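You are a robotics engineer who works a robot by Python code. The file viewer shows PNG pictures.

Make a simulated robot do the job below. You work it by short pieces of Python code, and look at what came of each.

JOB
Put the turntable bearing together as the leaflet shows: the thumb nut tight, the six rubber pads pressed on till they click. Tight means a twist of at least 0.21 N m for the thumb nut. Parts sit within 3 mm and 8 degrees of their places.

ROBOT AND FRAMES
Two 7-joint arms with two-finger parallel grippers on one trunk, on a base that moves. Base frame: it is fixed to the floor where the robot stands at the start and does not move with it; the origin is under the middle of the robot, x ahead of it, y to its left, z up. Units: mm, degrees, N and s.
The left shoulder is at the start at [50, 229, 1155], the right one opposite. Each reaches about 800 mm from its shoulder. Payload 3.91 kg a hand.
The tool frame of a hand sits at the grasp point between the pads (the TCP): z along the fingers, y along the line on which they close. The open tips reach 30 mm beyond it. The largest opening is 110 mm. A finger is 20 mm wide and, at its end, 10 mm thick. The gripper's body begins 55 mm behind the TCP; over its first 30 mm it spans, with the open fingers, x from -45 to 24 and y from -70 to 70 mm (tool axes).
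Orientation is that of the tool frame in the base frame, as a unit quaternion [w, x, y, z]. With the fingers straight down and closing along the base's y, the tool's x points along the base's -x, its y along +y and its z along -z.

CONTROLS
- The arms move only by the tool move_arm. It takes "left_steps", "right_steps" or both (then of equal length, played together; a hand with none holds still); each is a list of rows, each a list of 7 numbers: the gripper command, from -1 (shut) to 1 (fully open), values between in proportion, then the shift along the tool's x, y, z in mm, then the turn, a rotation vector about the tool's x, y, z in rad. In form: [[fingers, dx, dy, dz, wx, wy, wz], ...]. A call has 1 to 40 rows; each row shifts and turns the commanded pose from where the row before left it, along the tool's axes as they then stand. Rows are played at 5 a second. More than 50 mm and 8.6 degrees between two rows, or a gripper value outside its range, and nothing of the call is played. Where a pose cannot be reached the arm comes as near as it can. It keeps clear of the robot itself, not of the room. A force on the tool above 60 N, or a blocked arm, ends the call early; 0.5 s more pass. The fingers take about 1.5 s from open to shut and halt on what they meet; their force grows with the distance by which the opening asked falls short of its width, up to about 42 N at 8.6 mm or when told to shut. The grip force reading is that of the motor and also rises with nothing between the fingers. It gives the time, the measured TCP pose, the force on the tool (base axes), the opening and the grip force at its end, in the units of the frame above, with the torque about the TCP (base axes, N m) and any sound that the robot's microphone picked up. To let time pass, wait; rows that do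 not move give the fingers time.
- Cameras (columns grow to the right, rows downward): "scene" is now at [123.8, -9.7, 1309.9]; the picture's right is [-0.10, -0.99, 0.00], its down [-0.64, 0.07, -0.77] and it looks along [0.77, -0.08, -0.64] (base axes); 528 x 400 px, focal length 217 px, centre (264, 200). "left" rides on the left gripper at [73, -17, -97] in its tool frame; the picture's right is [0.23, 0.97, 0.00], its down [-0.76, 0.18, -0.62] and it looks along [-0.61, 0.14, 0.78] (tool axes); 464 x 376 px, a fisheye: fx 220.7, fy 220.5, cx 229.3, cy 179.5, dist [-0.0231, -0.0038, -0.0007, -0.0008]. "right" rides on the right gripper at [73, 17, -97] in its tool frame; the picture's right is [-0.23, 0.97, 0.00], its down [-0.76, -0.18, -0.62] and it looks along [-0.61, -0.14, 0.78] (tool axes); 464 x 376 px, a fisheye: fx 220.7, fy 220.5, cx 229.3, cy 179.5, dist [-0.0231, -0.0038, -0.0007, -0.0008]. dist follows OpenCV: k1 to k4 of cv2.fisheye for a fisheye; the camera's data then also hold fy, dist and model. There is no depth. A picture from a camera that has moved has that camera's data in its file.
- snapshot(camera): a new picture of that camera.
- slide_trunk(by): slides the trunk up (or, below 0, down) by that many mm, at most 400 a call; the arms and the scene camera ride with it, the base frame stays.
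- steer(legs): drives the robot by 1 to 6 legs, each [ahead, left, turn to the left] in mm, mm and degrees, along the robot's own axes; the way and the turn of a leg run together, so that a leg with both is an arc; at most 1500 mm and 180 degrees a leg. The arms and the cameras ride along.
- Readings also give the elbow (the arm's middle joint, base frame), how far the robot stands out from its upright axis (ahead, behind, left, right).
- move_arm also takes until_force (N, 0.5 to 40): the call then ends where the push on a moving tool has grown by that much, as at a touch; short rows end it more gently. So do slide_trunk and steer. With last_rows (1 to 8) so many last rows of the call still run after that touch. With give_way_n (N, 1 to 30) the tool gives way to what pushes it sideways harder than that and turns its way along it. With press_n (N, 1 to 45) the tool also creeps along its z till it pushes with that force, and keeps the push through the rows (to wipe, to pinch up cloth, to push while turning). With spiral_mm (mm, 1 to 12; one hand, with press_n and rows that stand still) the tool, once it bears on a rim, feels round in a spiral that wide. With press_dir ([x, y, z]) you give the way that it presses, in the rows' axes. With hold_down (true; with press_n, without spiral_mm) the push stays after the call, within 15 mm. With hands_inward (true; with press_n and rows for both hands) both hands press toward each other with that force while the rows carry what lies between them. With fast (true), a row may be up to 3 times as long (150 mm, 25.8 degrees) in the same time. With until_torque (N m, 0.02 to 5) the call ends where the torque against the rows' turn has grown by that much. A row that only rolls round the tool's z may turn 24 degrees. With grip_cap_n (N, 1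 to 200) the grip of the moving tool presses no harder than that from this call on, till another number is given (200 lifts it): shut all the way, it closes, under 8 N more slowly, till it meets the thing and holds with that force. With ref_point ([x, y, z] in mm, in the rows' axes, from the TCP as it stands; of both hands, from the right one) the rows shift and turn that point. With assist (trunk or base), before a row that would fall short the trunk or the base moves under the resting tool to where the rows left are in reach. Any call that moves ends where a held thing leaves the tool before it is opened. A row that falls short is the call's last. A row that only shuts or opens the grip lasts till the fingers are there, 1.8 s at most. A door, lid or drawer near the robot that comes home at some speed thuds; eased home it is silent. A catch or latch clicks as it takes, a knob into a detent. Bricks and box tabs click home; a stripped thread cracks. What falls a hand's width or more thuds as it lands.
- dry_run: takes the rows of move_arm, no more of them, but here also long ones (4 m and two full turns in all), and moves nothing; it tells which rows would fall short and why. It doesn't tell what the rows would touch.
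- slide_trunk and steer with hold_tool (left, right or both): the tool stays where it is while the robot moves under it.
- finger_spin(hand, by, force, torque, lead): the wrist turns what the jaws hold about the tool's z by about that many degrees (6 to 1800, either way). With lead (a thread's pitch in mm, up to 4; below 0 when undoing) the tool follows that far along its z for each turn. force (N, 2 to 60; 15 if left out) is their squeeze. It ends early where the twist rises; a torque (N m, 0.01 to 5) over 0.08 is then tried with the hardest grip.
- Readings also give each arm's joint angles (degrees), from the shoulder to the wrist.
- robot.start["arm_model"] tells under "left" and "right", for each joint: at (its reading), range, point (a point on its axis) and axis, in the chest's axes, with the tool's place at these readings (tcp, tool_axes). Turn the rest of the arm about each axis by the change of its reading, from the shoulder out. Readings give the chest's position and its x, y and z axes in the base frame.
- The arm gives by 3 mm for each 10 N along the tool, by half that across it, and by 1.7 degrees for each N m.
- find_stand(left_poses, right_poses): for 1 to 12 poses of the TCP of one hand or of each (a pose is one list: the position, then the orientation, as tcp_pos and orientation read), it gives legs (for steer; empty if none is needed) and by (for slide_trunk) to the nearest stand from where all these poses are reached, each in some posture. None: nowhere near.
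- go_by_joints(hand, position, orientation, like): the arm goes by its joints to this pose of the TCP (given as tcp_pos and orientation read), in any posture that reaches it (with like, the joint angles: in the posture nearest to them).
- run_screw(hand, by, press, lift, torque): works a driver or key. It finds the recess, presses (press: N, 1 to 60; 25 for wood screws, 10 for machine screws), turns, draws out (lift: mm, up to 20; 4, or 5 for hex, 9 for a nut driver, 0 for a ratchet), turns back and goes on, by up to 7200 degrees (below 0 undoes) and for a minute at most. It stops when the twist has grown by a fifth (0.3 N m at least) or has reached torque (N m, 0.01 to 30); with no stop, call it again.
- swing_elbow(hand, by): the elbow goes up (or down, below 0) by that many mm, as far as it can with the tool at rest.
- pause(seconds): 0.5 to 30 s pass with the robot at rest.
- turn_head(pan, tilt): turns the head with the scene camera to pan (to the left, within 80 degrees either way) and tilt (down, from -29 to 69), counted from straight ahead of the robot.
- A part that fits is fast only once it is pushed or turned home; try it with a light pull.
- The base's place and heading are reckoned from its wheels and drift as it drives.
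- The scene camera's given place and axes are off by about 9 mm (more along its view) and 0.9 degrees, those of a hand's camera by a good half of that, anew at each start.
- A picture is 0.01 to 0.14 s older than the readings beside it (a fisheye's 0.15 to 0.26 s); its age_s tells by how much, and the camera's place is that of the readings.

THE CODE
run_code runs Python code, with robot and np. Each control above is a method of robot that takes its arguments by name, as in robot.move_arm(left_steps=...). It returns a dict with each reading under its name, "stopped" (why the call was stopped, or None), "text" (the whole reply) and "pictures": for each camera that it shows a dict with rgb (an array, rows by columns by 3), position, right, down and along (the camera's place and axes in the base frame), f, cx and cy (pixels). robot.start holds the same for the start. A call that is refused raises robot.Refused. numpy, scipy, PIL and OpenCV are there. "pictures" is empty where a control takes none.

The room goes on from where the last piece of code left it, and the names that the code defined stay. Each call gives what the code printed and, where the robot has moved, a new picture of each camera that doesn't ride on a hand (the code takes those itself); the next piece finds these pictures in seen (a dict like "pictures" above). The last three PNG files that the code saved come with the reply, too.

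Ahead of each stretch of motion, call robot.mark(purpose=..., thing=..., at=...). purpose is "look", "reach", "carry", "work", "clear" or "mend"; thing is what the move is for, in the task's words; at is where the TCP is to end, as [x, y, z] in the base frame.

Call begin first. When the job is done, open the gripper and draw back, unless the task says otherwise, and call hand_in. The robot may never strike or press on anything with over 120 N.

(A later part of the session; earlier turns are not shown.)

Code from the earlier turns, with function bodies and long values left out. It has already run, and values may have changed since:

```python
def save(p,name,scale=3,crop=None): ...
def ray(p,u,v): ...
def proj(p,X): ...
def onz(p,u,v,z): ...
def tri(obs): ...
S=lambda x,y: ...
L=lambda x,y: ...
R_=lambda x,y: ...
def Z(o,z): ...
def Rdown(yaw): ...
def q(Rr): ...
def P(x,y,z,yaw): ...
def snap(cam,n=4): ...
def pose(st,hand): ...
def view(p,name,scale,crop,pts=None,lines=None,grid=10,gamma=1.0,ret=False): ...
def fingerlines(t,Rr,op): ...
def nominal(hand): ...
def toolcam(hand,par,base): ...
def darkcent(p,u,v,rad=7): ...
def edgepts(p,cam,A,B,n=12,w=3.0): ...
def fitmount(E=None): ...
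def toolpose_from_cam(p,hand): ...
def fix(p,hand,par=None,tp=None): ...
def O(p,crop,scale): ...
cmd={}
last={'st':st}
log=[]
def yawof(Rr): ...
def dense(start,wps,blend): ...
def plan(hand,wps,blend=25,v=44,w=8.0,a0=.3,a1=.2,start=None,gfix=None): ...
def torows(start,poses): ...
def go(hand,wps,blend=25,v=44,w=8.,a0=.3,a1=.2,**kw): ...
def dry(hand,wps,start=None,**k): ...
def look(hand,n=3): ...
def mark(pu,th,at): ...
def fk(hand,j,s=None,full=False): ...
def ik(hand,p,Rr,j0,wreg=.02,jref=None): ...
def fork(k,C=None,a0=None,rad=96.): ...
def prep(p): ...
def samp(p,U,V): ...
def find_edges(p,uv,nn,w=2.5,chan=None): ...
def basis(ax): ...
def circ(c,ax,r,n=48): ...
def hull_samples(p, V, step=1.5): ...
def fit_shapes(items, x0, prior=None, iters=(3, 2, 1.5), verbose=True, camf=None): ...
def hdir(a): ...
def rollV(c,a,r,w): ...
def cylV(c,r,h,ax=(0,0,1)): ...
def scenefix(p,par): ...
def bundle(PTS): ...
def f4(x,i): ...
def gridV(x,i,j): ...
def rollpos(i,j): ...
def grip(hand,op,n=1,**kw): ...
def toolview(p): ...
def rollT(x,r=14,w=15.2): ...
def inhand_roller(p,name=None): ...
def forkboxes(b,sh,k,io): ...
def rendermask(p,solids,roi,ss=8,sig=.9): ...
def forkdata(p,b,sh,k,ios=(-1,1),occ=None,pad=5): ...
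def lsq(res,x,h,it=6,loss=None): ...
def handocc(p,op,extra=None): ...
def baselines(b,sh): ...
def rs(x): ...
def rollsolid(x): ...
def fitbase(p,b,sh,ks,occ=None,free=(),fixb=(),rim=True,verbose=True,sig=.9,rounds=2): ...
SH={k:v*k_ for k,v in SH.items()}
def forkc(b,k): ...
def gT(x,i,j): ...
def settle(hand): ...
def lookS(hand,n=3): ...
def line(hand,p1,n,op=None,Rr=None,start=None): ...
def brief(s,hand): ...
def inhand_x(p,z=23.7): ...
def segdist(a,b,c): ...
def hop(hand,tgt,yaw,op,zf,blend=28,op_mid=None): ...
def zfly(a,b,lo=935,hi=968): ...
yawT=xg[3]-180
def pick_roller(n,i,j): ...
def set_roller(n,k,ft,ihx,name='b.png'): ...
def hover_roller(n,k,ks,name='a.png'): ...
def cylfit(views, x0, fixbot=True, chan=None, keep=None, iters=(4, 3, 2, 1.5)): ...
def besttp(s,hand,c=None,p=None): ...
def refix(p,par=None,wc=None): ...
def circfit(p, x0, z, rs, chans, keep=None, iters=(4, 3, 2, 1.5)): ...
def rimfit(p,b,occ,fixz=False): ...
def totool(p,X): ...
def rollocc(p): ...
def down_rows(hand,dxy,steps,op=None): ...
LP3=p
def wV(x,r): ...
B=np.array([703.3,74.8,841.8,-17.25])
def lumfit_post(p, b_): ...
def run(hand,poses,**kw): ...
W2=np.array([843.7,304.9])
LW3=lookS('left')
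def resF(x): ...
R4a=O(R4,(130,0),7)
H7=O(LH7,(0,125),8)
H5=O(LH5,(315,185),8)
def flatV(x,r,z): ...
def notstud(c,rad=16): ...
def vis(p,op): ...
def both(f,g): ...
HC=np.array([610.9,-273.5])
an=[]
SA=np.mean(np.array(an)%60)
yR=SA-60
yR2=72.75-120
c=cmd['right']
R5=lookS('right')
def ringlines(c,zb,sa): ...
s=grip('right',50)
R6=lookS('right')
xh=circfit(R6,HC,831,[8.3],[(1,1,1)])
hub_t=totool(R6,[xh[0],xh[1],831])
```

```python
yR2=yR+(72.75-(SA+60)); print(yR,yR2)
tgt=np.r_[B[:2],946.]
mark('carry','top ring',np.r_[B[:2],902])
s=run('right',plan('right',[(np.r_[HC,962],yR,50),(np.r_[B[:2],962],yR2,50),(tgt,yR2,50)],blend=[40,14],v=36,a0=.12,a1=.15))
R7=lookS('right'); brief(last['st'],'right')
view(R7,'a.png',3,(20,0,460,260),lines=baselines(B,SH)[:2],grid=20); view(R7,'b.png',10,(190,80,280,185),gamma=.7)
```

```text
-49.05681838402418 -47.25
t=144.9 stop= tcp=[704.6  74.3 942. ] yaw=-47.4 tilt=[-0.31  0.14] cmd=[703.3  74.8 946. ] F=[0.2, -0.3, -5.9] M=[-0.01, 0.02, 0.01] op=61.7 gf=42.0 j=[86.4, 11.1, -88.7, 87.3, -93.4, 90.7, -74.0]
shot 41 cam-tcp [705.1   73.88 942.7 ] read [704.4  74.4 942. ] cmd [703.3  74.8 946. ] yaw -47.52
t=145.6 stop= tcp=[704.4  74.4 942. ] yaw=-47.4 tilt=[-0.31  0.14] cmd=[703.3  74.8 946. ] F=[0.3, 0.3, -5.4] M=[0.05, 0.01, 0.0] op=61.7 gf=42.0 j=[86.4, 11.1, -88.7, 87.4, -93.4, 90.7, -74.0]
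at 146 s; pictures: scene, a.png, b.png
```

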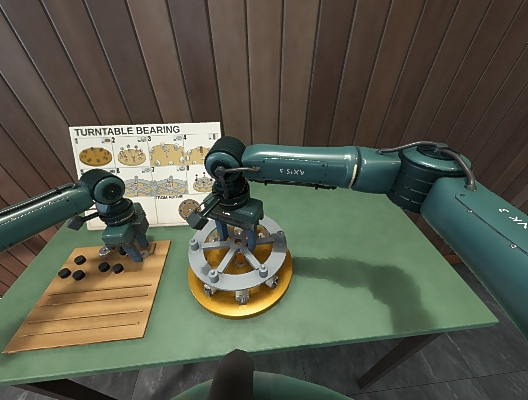

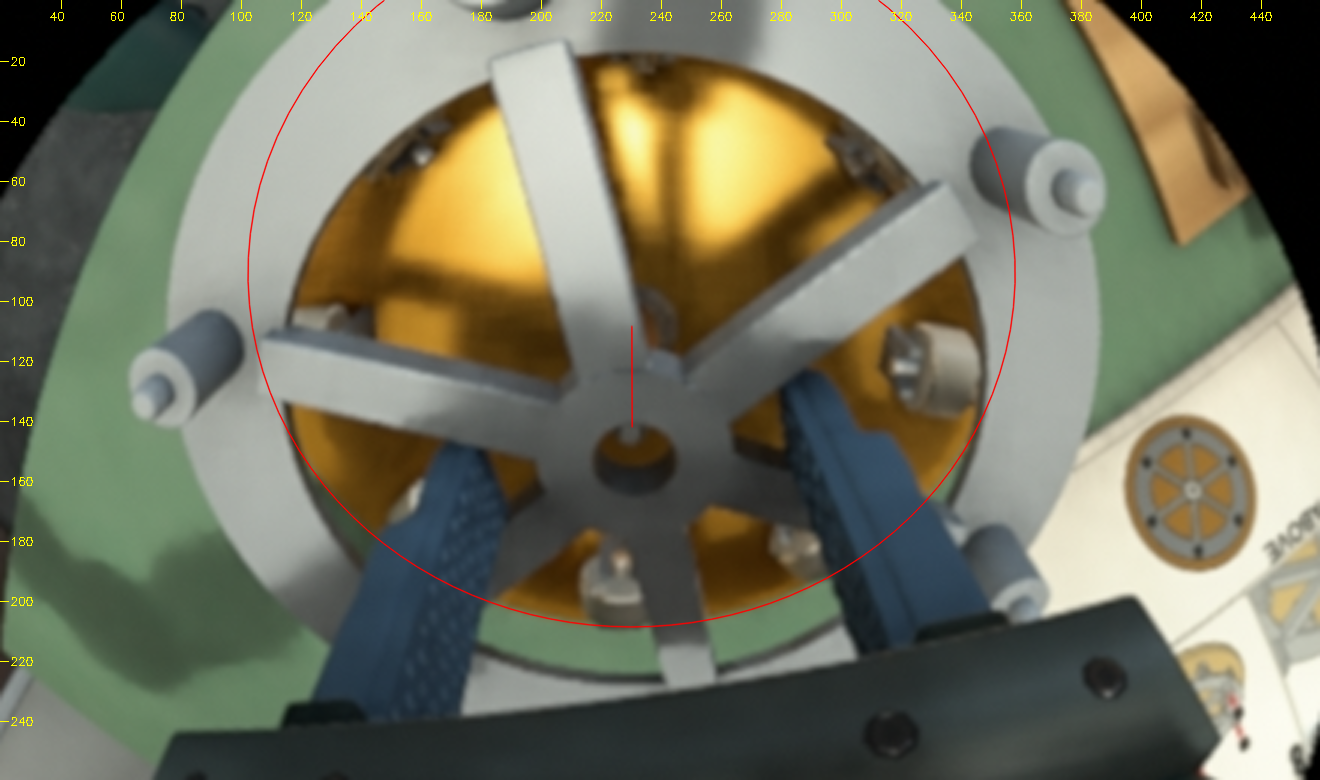

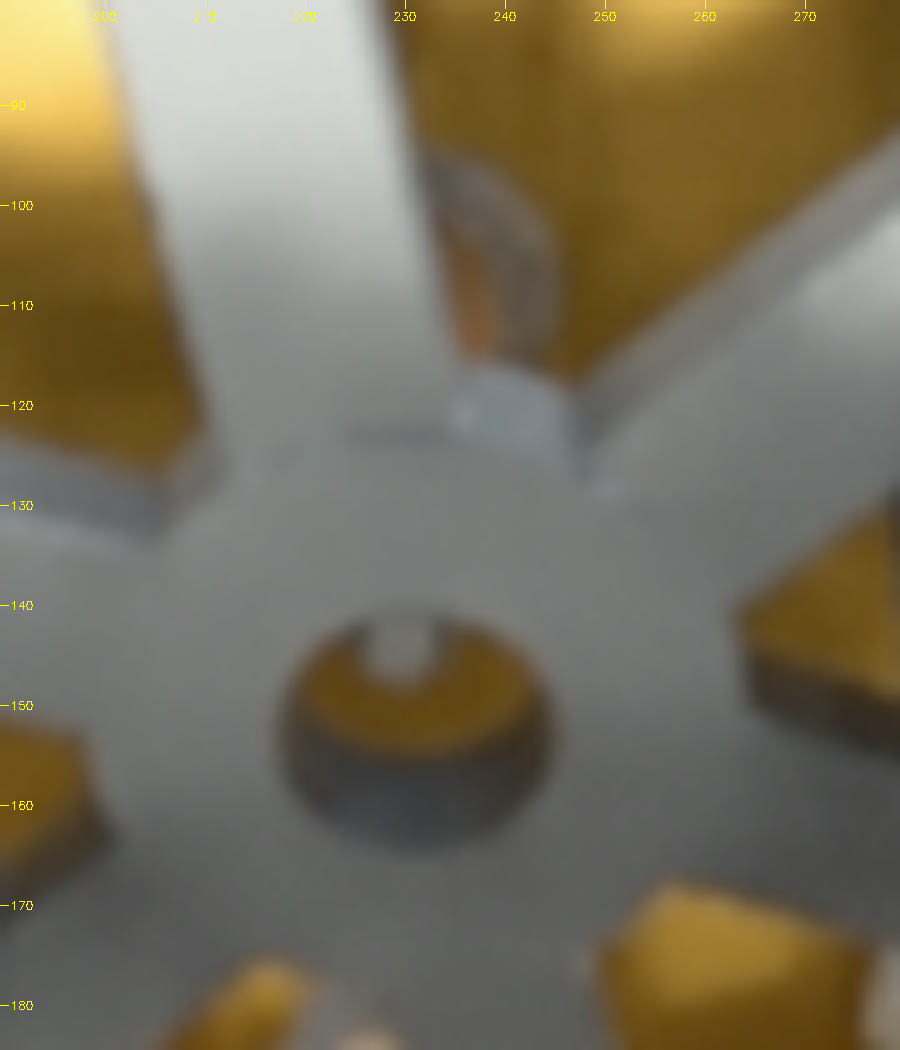

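```python
cw=toolview(R7)
xh=circfit(cw,[0,0],22.2,[8.45],[None],keep=lambda uv,X:np.abs(uv[:,0]-230)>6); 
xb=fit_shapes([(cw,lambda x:circ([xh[0],xh[1],x[0]],[0,0,1],8.45,96)[:-1],None,lambda uv,X:X[:,0]<-3)],[33])
# post tip (flat top r~3) with known height
zp=totool(R7,[B[0],B[1],908.5])[2]
xp=circfit(cw,[0,0],zp,[3.],[(0,0,-1)],keep=lambda uv,X:uv[:,1]>143,iters=(3,2,1.5)); print(zp)
wb=fit_shapes([(R7,lambda x:cylV([x[0],x[1],843.4],14,1.6),(0,0,-1),lambda uv,X:(uv[:,0]>234)&(uv[:,1]<115))],[B[0],B[1]]); print(totool(R7,[wb[0],wb[1],883]))
print(totool(R7,[B[0],B[1],883]))
for nm,p in (('L',LP3),):
    for z in (66,66.7,68): print(z,proj(p,np.r_[702.7,75.07,841.98+z]))
view(cw,'a.png',16,(210,90,255,170),lines=[circ([xh[0],xh[1],z],[0,0,1],8.45) for z in (22.2,xb[0])]+[circ([xp[0],xp[1],zp],[0,0,1],xp[2]),totool(R7,circ([wb[0],wb[1],843.4],[0,0,1],14))],gamma=.6)
```

```text
fit [-0.08 -0.13  8.49] n 39 med px 0.11
fit [33.79] n 18 med px 0.12
fit [-0.74 -1.2   2.15] n 10 med px 0.12
34.223587489713154
fit [703.65  74.62] n 18 med px 0.09
[ 0.56 -0.13 59.72]
[ 0.93 -0.26 59.72]
66 [235.99 162.45]
66.7 [236.01 163.16]
68 [236.06 164.49]
at 146 s; pictures: a.png
```

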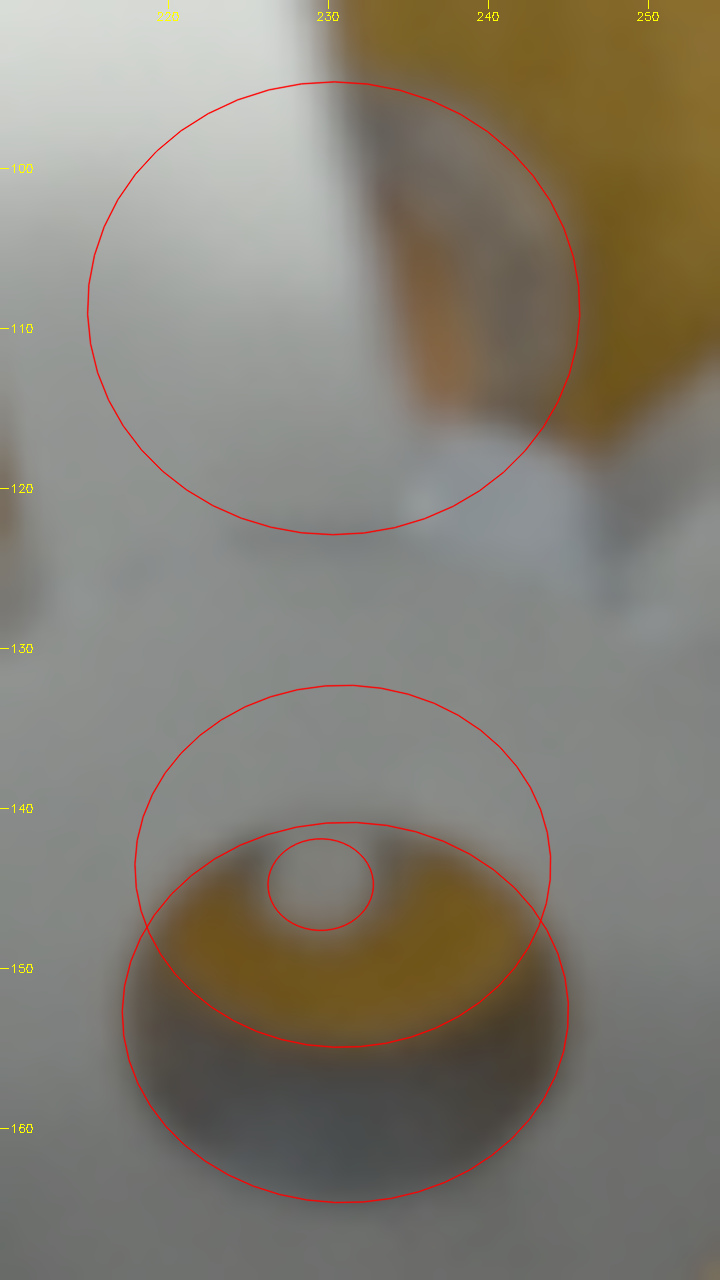

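```python
s=run('right',down_rows('right',[.2,-.55],[3,5,5,4,2]),until_force=4)
R8=lookS('right'); brief(last['st'],'right')
cw=toolview(R8)
view(cw,'a.png',16,(210,105,255,180),lines=[circ([xh[0],xh[1],z],[0,0,1],8.45) for z in (22.2,)]+[totool(R8,circ([B[0],B[1],z],[0,0,1],r_)) for z,r_ in ((908.5,2.8),(884.5,8))],gamma=.6)
print(totool(R8,[B[0],B[1],884.5]))
```

```text
t=149.5 stop= tcp=[704.4  75.1 923.7] yaw=-47.4 tilt=[-0.31  0.14] cmd=[702.76  74.57 927.  ] F=[-0.8, 0.6, -5.5] M=[-0.01, -0.02, -0.03] op=61.7 gf=42.0 j=[84.8, 11.3, -90.0, 87.5, -95.0, 89.0, -73.9]
shot 42 cam-tcp [703.28  73.44 923.72] read [704.1  75.2 923.7] cmd [702.76  74.57 927.  ] yaw -47.63
t=150.1 stop= tcp=[704.1  75.2 923.7] yaw=-47.4 tilt=[-0.31  0.14] cmd=[702.76  74.57 927.  ] F=[0.3, 0.7, -5.3] M=[-0.02, 0.01, -0.01] op=61.7 gf=42.1 j=[84.8, 11.3, -90.0, 87.5, -95.0, 89.0, -73.9]
[ 0.41 -0.01 39.74]
at 151 s; pictures: scene, a.png
```

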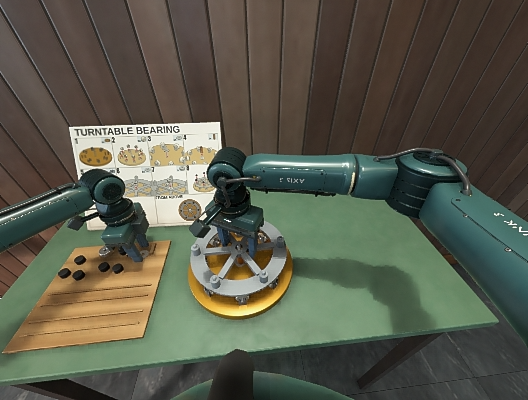

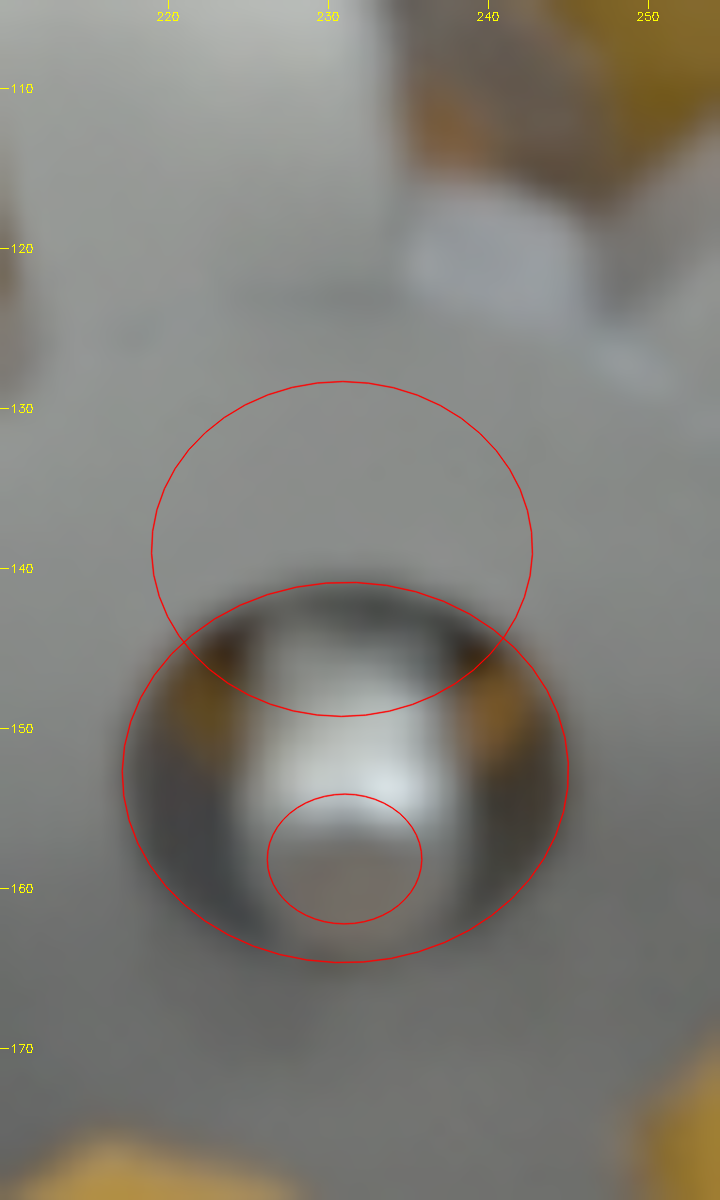

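```python
s=run('right',down_rows('right',[-.2,0],[2,1.5,1.2,1.2,1.5,2.5,3,3,2,1.5,1.2,1]),until_force=5)
R9=lookS('right'); brief(last['st'],'right')
view(R9,'a.png',8,(170,100,300,220),gamma=.6)
```

```text
t=155.3 stop= tcp=[703.7  74.2 906.2] yaw=-47.5 tilt=[-0.15 -0.06] cmd=[702.9   74.43 905.4 ] F=[1.2, -0.4, 3.5] M=[-0.03, -0.07, 0.06] op=61.7 gf=41.7 j=[83.1, 11.2, -91.3, 87.0, -96.7, 87.2, -74.2]
shot 43 cam-tcp [703.01  72.94 904.94] read [703.7  74.2 906.2] cmd [702.9   74.43 905.4 ] yaw -47.55
t=156.0 stop= tcp=[703.7  74.2 906.2] yaw=-47.5 tilt=[-0.15 -0.06] cmd=[702.9   74.43 905.4 ] F=[0.9, -1.9, 3.9] M=[-0.02, -0.06, -0.01] op=61.7 gf=42.2 j=[83.1, 11.2, -91.3, 87.0, -96.7, 87.2, -74.1]
at 156 s; pictures: scene, a.png
```

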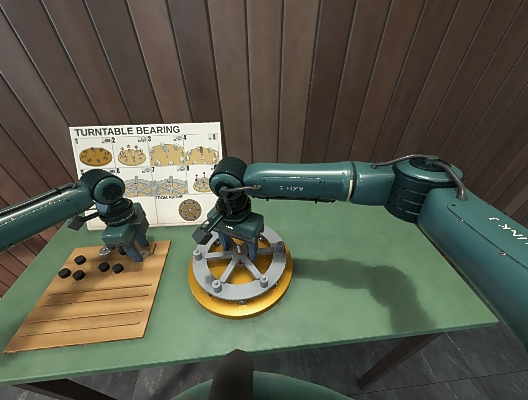

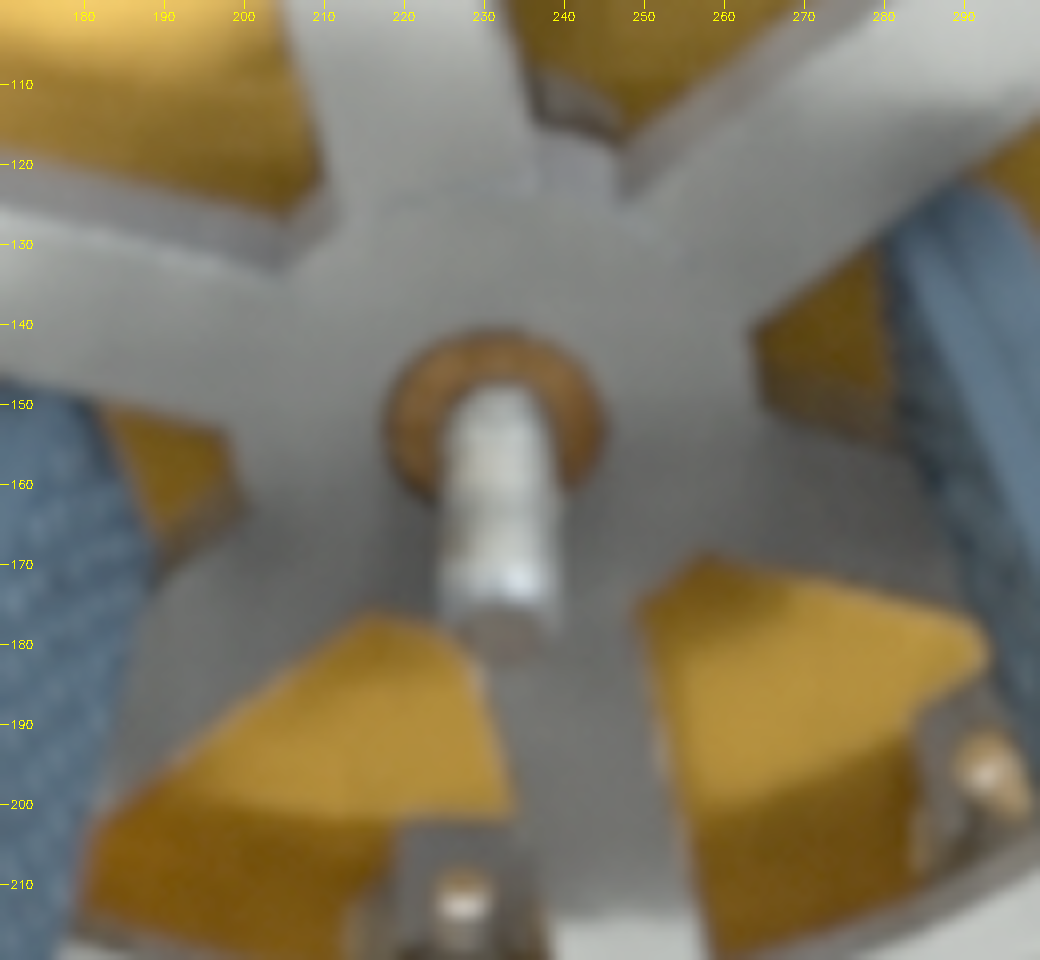

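```python
mark('clear','top ring',[625,-230,1000])
c=cmd['right']; ps=[[c[0]+[0,0,.8],c[1],50.],[c[0]+[0,0,.8],c[1],76.]]
ps+=plan('right',[(np.r_[c[0][:2],985],yR2,76),([625,-230,1000],yR2,76)],blend=35,start=ps[-1])
run('right',ps)
xw2=circfit(LW3,W2,829.5,[14,4.3],[None,None]); d=totool(LW3,[xw2[0],xw2[1],829.5]); print(d)
mark('reach','second washer',np.r_[W2,857.6])
run('left',down_rows('left',[d[0]*.8,d[1]*.8],[3,3,2.5,2,1.5]),until_force=2.5)
c=cmd['left']; ps=[[c[0]-[0,0,.4],c[1],37.],[c[0]-[0,0,.4],c[1],21.5]]
s=run('left',ps)
```

```text
t=160.1 stop= tcp=[ 624.5 -230.1  998.3] yaw=-47.3 tilt=[-0.15 -0.06] cmd=[ 625. -230. 1000.] F=[0.7, -1.1, -0.3] M=[-0.01, 0.01, -0.04] op=76.6 gf=0.1 j=[89.2, 58.1, -82.6, 100.2, -89.4, 96.7, -108.5]
fit [843.24 305.1   13.95   4.29] n 108 med px 0.17
[ 0.18 -0.02 35.96]
t=161.5 stop=stopped in row 5 (left hand): the force on the tool changed by as much as was asked; the c tcp=[844.  304.1 858.7] yaw=-108.7 tilt=[ 0.32 -0.05] cmd=[843.73 305.04 858.7 ] F=[0.6, -0.3, 0.5] M=[0.03, 0.01, 0.02] op=36.7 gf=0.1 j=[69.7, 47.3, -79.1, 85.6, 76.6, -85.0, -53.4]
t=162.1 stop= tcp=[843.8 304.  858.7] yaw=-108.7 tilt=[ 0.16 -0.03] cmd=[843.73 305.04 858.3 ] F=[-0.3, 0.3, 2.9] M=[0.0, 0.01, -0.01] op=25.2 gf=17.9 j=[69.7, 47.3, -79.1, 85.6, 76.6, -84.9, -53.4]
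at 162 s; pictures: scene
```

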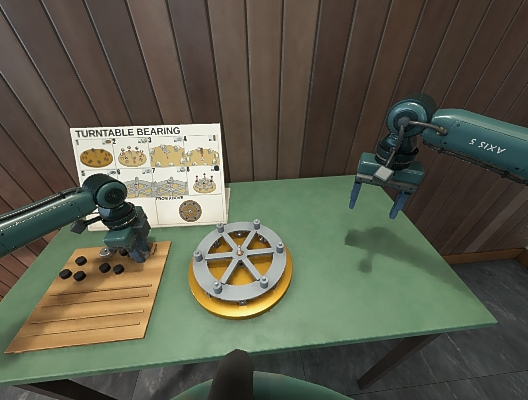

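```python
tgt=np.r_[B[:2],946.]
mark('carry','second washer',np.r_[tgt[:2],915])
run('left',hop('left',tgt,yawT,21.5,962,blend=30))
LQ=lookS('left'); brief(last['st'],'left')
cw=toolview(LQ)
xw=circfit(cw,[0,0],28.4,[14,4.3],[None,None],keep=lambda uv,X:(np.abs(X[:,1])<12))
view(LQ,'a.png',3,(20,0,460,240),lines=ringlines(B,875.9,72.75)+baselines(B,SH)[:1],grid=20); view(LQ,'b.png',10,(190,80,290,190),gamma=.8,lines=[LQ['t']+LQ['R'].apply(circ([xw[0],xw[1],28.4],[0,0,1],r_)) for r_ in xw[2:]])
```

```text
t=164.2 stop=stopped in row 9 (left hand): the held thing left the tool; the commanded pose is now the  tcp=[773.1 190.9 960.8] yaw=-108.6 tilt=[ 0.04 -0.25] cmd=[773.84 190.45 962.  ] F=[0.3, -0.2, 0.2] M=[0.02, 0.01, 0.02] op=21.6 gf=0.1 j=[78.2, 35.5, -75.3, 97.1, 81.1, -98.8, -31.3]
shot 44 cam-tcp [773.77 190.94 961.44] read [772.  191.3 960.4] cmd [773.84 190.45 962.  ] yaw -108.65
t=164.7 stop= tcp=[772.  191.3 960.4] yaw=-108.6 tilt=[ 0.04 -0.25] cmd=[773.84 190.45 962.  ] F=[-0.1, -0.3, -0.6] M=[-0.01, 0.0, -0.02] op=21.6 gf=0.0 j=[78.2, 35.5, -75.3, 96.9, 81.1, -98.8, -31.4]
fit [-1.03  1.03 14.01  4.62] n 32 med px 0.28
at 165 s; pictures: scene, a.png, b.png
```

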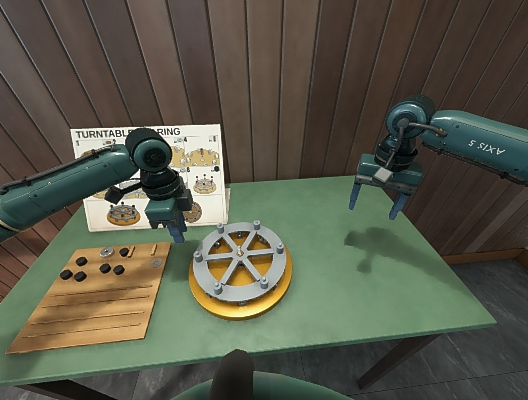

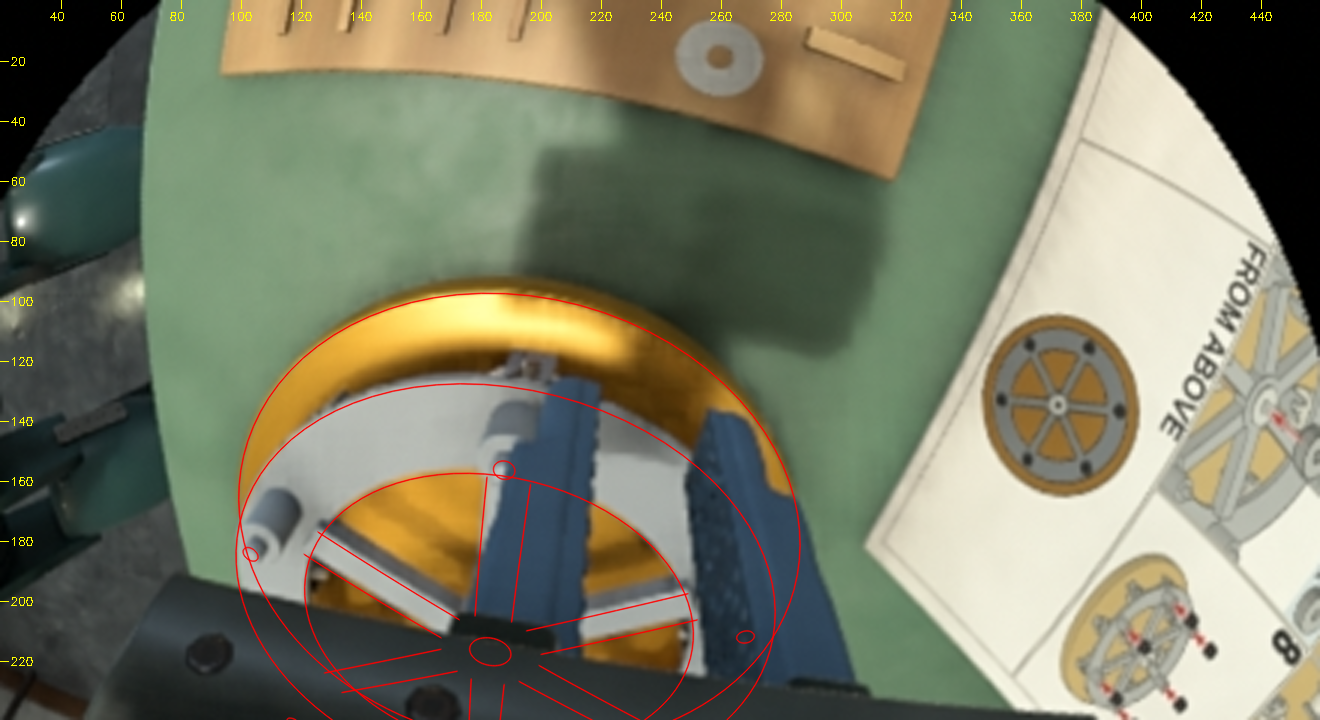

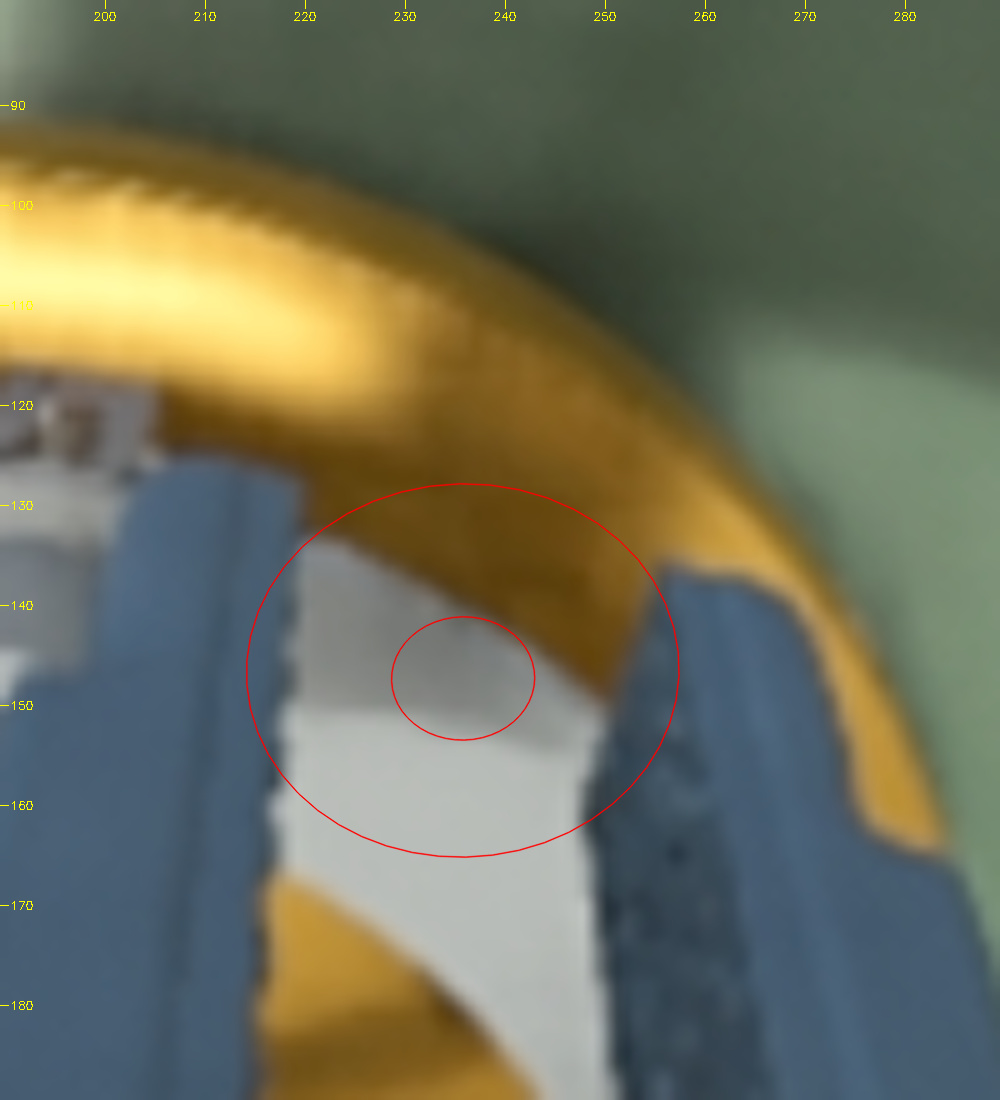

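```python
print(log[-1][2]['text'].split('\n')[-2:], log[-1][2]['stopped'])
t,Rr=besttp(last['st'],'left'); cmd['left']=[t,Rdown(yawof(Rr)),21.5]
X=onz(LQ,259.5,18.5,829.5); print(X)
xw3=circfit(LQ,X[:2],829.5,[14,4.3],[(0,0,-1),(0,0,1)])
for uv in ((230,33.5),(280,47.5),(289,10),(288,16),(320,26)): print(onz(LQ,*uv,828 if uv[1]>30 else 834))
view(LQ,'a.png',10,(220,0,330,65),lines=[circ([xw3[0],xw3[1],829.5],[0,0,1],14)])
sp3=snap('scene'); view(sp3,'b.png',8,(50,230,200,300))
```

```text
['head pan, tilt: [-5.8, 39.7]', 'stopped in row 9 (left hand): the held thing left the tool; the commanded pose is now the measured one'] stopped in row 9 (left hand): the held thing left the tool; the commanded pose is now the measured one
[805.96 276.07 829.5 ]
fit [805.94 275.93  13.97   4.27] n 76 med px 0.10
[776.31 261.57 828.  ]
[824.87 244.63 828.  ]
[834.68 285.62 834.  ]
[833.26 278.99 834.  ]
[866.36 270.87 834.  ]
at 165 s; pictures: a.png, b.png
```

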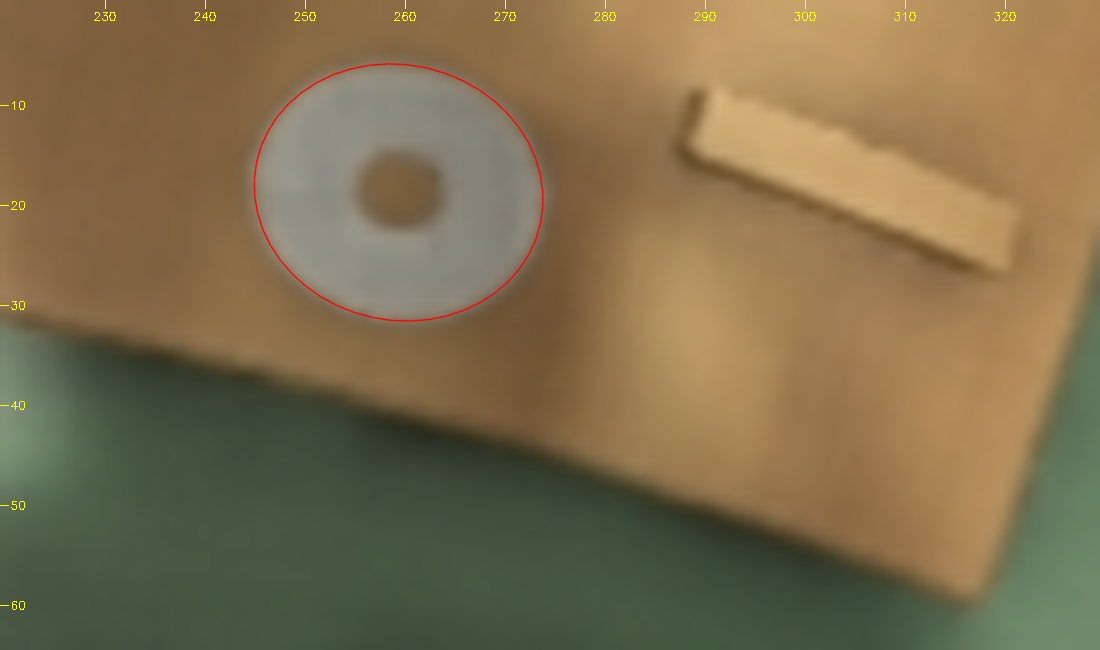

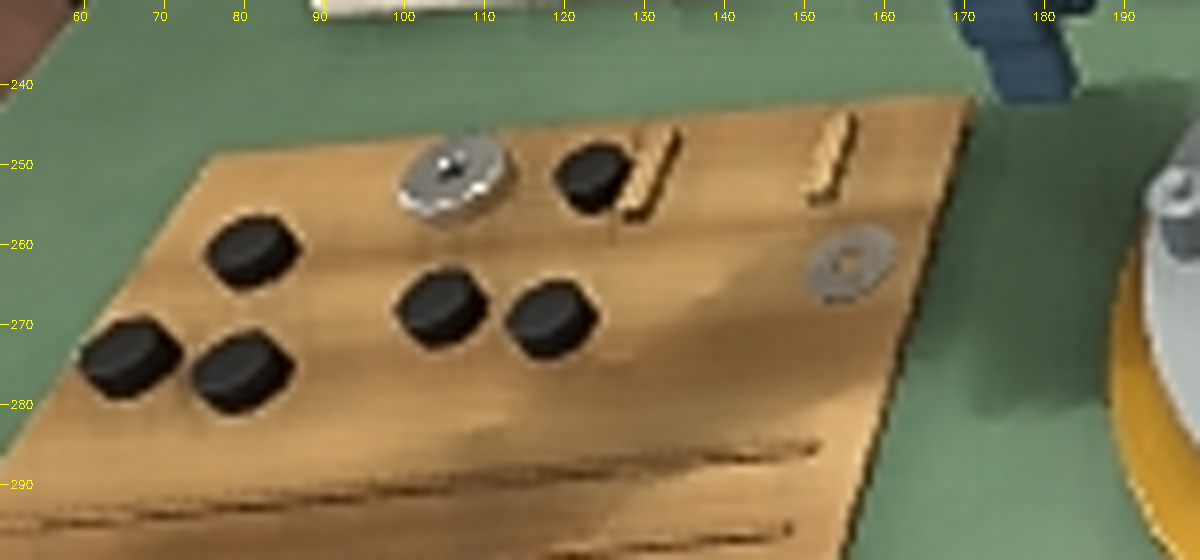

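```python
W3=xw3[:2]; yW=-123.
mark('mend','second washer',np.r_[W3,857.6])
run('left',plan('left',[(np.r_[W3,945],yW,37),(np.r_[W3,864],yW,37)],blend=40))
run('left',down_rows('left',[0,0],[2.5,2.5,2,1.5,1.5]),until_force=2.5)
c=cmd['left']; run('left',[[c[0]-[0,0,.6],c[1],37.],[c[0]-[0,0,.6],c[1],23.2]])
LW4=lookS('left'); brief(last['st'],'left')
cw=toolview(LW4); xw=circfit(cw,[0,0],28.4,[14,4.3],[None,None],keep=lambda uv,X:(np.abs(X[:,1])<12))
view(cw,'a.png',10,(190,105,290,190),gamma=.8)
```

```text
t=166.5 stop= tcp=[806.1 276.7 864.7] yaw=-123.0 tilt=[ 0.11 -0.2 ] cmd=[805.94 275.93 864.  ] F=[0.8, 0.2, -0.7] M=[-0.02, 0.0, 0.03] op=37.0 gf=0.1 j=[69.1, 46.7, -79.3, 94.0, 75.3, -86.4, -58.9]
t=168.1 stop=stopped in row 5 (left hand): the force on the tool changed by as much as was asked; the c tcp=[806.4 276.1 857.2] yaw=-123.0 tilt=[ 0.11 -0.2 ] cmd=[805.94 275.93 857.2 ] F=[-0.9, -0.1, 0.4] M=[0.02, 0.02, -0.01] op=37.0 gf=0.7 j=[68.4, 46.5, -79.5, 93.4, 74.8, -85.6, -59.1]
t=168.7 stop= tcp=[806.4 276.  857.1] yaw=-123.0 tilt=[ 0.05 -0.1 ] cmd=[805.94 275.93 856.6 ] F=[0.9, 1.6, 1.9] M=[-0.02, 0.04, -0.05] op=25.5 gf=10.4 j=[68.4, 46.5, -79.5, 93.3, 74.8, -85.6, -59.2]
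shot 45 cam-tcp [808.5  276.29 858.12] read [806.4 276.  857.1] cmd [805.94 275.93 856.6 ] yaw -122.96
t=169.2 stop= tcp=[806.4 276.  857.1] yaw=-123.0 tilt=[ 0.05 -0.1 ] cmd=[805.94 275.93 856.6 ] F=[0.5, 0.0, 2.2] M=[0.02, 0.05, -0.03] op=25.5 gf=9.8 j=[68.4, 46.5, -79.5, 93.4, 74.8, -85.6, -59.2]
fit [-0.4  -0.28 14.02  4.32] n 84 med px 0.19
at 169 s; pictures: scene, a.png
```

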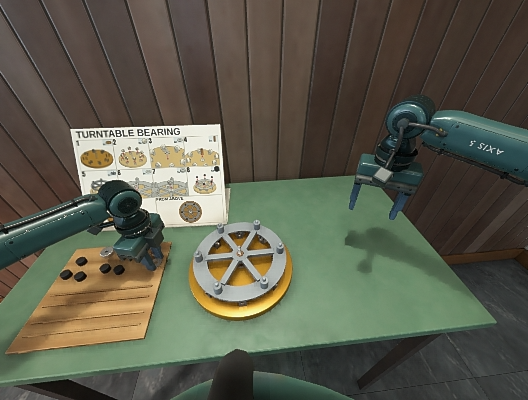

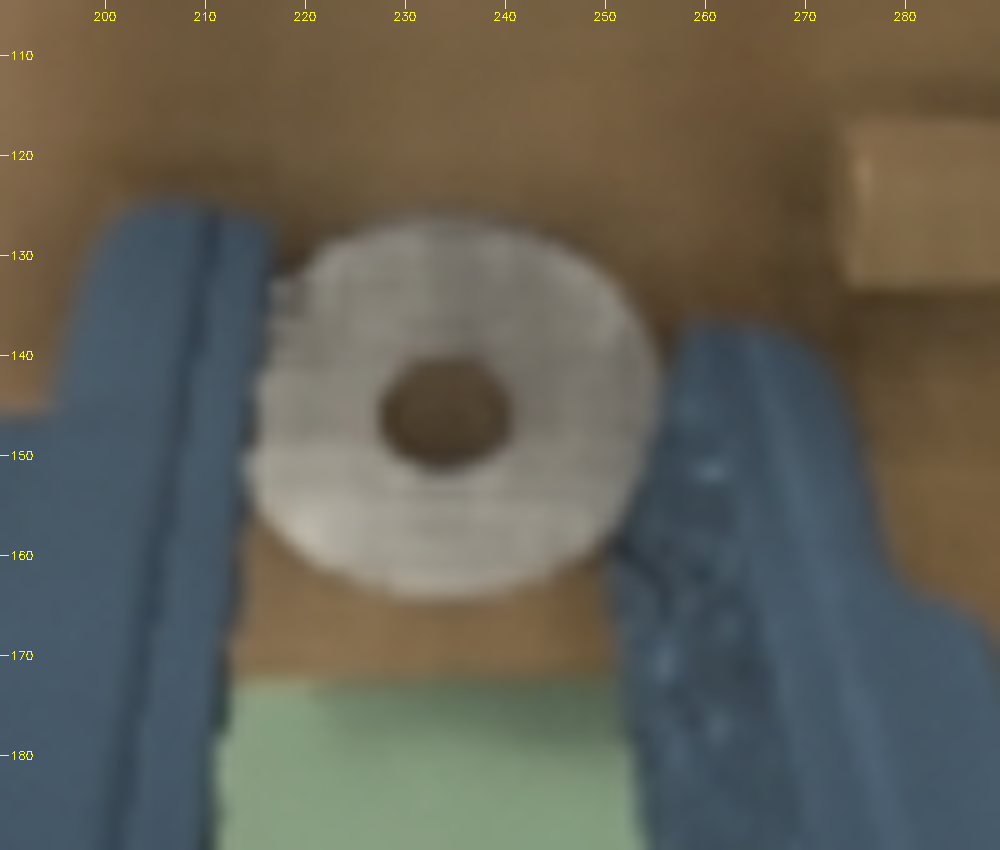

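```python
tgt=np.r_[B[:2],945.5]+Rdown(yW).apply([.4,0,0])
mark('carry','second washer',np.r_[tgt[:2],915])
c=cmd['left']
s=run('left',plan('left',[(np.r_[c[0][:2],951],yW,23.2),(np.r_[tgt[:2],951],yW,23.2),(tgt,yW,23.2)],blend=[35,5],v=34,a0=.12,a1=.15))
LQ=lookS('left'); brief(last['st'],'left')
cw=toolview(LQ)
xw=circfit(cw,xw[:2],28.4,[14,4.3],[None,None],keep=lambda uv,X:(np.abs(X[:,1])<12))
view(LQ,'a.png',3,(20,0,460,240),lines=ringlines(B,875.9,72.75)+baselines(B,SH)[:1],grid=20); view(LQ,'b.png',10,(190,80,290,190),gamma=.8,lines=[LQ['t']+LQ['R'].apply(circ([xw[0],xw[1],28.4],[0,0,1],r_)) for r_ in xw[2:]])
```

```text
t=172.1 stop= tcp=[702.   74.2 946.8] yaw=-123.0 tilt=[ 0.16 -0.3 ] cmd=[703.52  75.14 945.5 ] F=[0.3, 0.8, -0.6] M=[-0.02, -0.02, -0.01] op=25.5 gf=10.7 j=[77.8, 16.1, -78.9, 92.3, 78.2, -98.2, -31.0]
shot 46 cam-tcp [704.17  75.27 945.64] read [701.9  74.4 946.8] cmd [703.52  75.14 945.5 ] yaw -122.90
t=172.6 stop= tcp=[701.9  74.4 946.8] yaw=-123.0 tilt=[ 0.11 -0.2 ] cmd=[703.52  75.14 945.5 ] F=[0.7, 0.2, -0.2] M=[-0.01, 0.0, -0.03] op=25.5 gf=11.0 j=[77.7, 16.2, -78.9, 92.4, 78.2, -98.1, -31.0]
fit [-0.39 -0.2  14.01  4.47] n 80 med px 0.21
at 173 s; pictures: scene, a.png, b.png
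```

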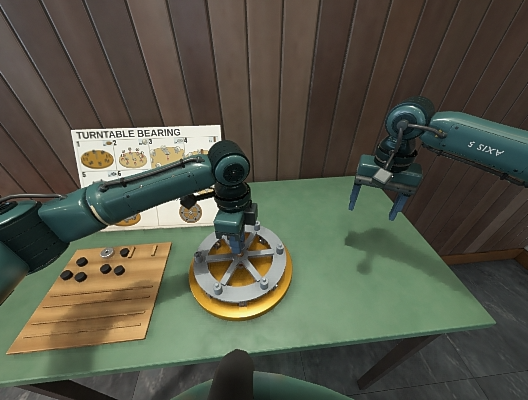

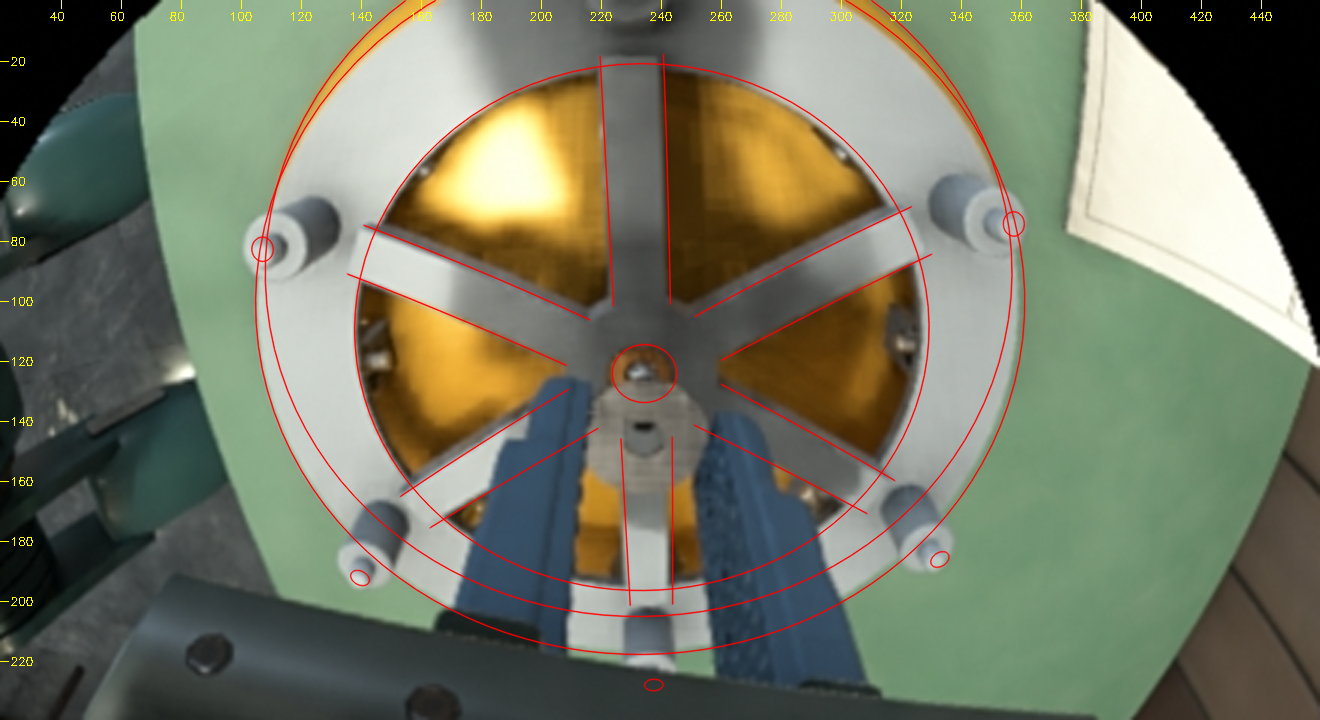

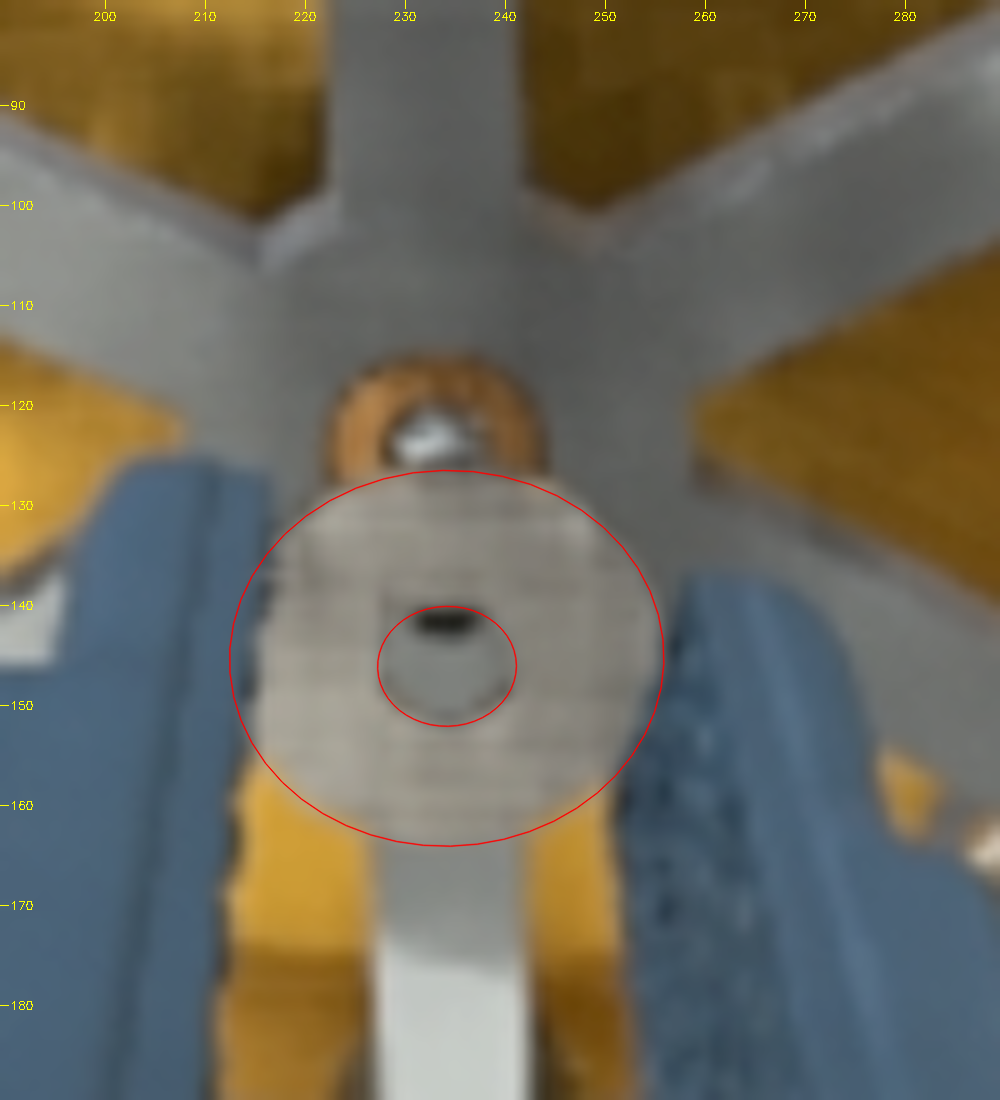

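```python
xs=circfit(LQ,B[:2],884.6,[8.3],[None],keep=lambda uv,X:uv[:,1]<125); d=totool(LQ,[xs[0],xs[1],905]); print(d,xw[:2])
dxy=np.clip((d[:2]-xw[:2]+[.5,0])/2*.8,-.8,.8); print(dxy)
s=run('left',down_rows('left',dxy,[3,3,1.5,1.2,1.2,1.2,1.5,2.5,4,4,3,2,1.2,1]),until_force=2.5)
p=lookS('left'); brief(last['st'],'left'); LQ2=p
view(p,'a.png',10,(190,100,290,190),gamma=.8)
```

```text
fit [702.98  74.72   8.29] n 21 med px 0.19
[ 0.07  0.11 41.26] [-0.39 -0.2 ]
[0.38 0.13]
t=175.7 stop= tcp=[704.2  74.7 915.3] yaw=-123.0 tilt=[ 0.11 -0.2 ] cmd=[703.83  75.39 915.2 ] F=[-0.8, 0.3, 0.0] M=[0.02, -0.01, -0.01] op=25.5 gf=10.3 j=[74.9, 16.3, -80.7, 91.5, 75.4, -95.4, -31.9]
shot 47 cam-tcp [704.13  74.99 915.55] read [704.2  74.8 915.4] cmd [703.83  75.39 915.2 ] yaw -122.90
t=176.2 stop= tcp=[704.2  74.8 915.4] yaw=-123.0 tilt=[ 0.11 -0.2 ] cmd=[703.83  75.39 915.2 ] F=[-0.3, 0.7, -0.1] M=[-0.01, 0.01, 0.02] op=25.5 gf=10.8 j=[74.9, 16.3, -80.7, 91.5, 75.4, -95.4, -31.9]
at 176 s; pictures: scene, a.png
```

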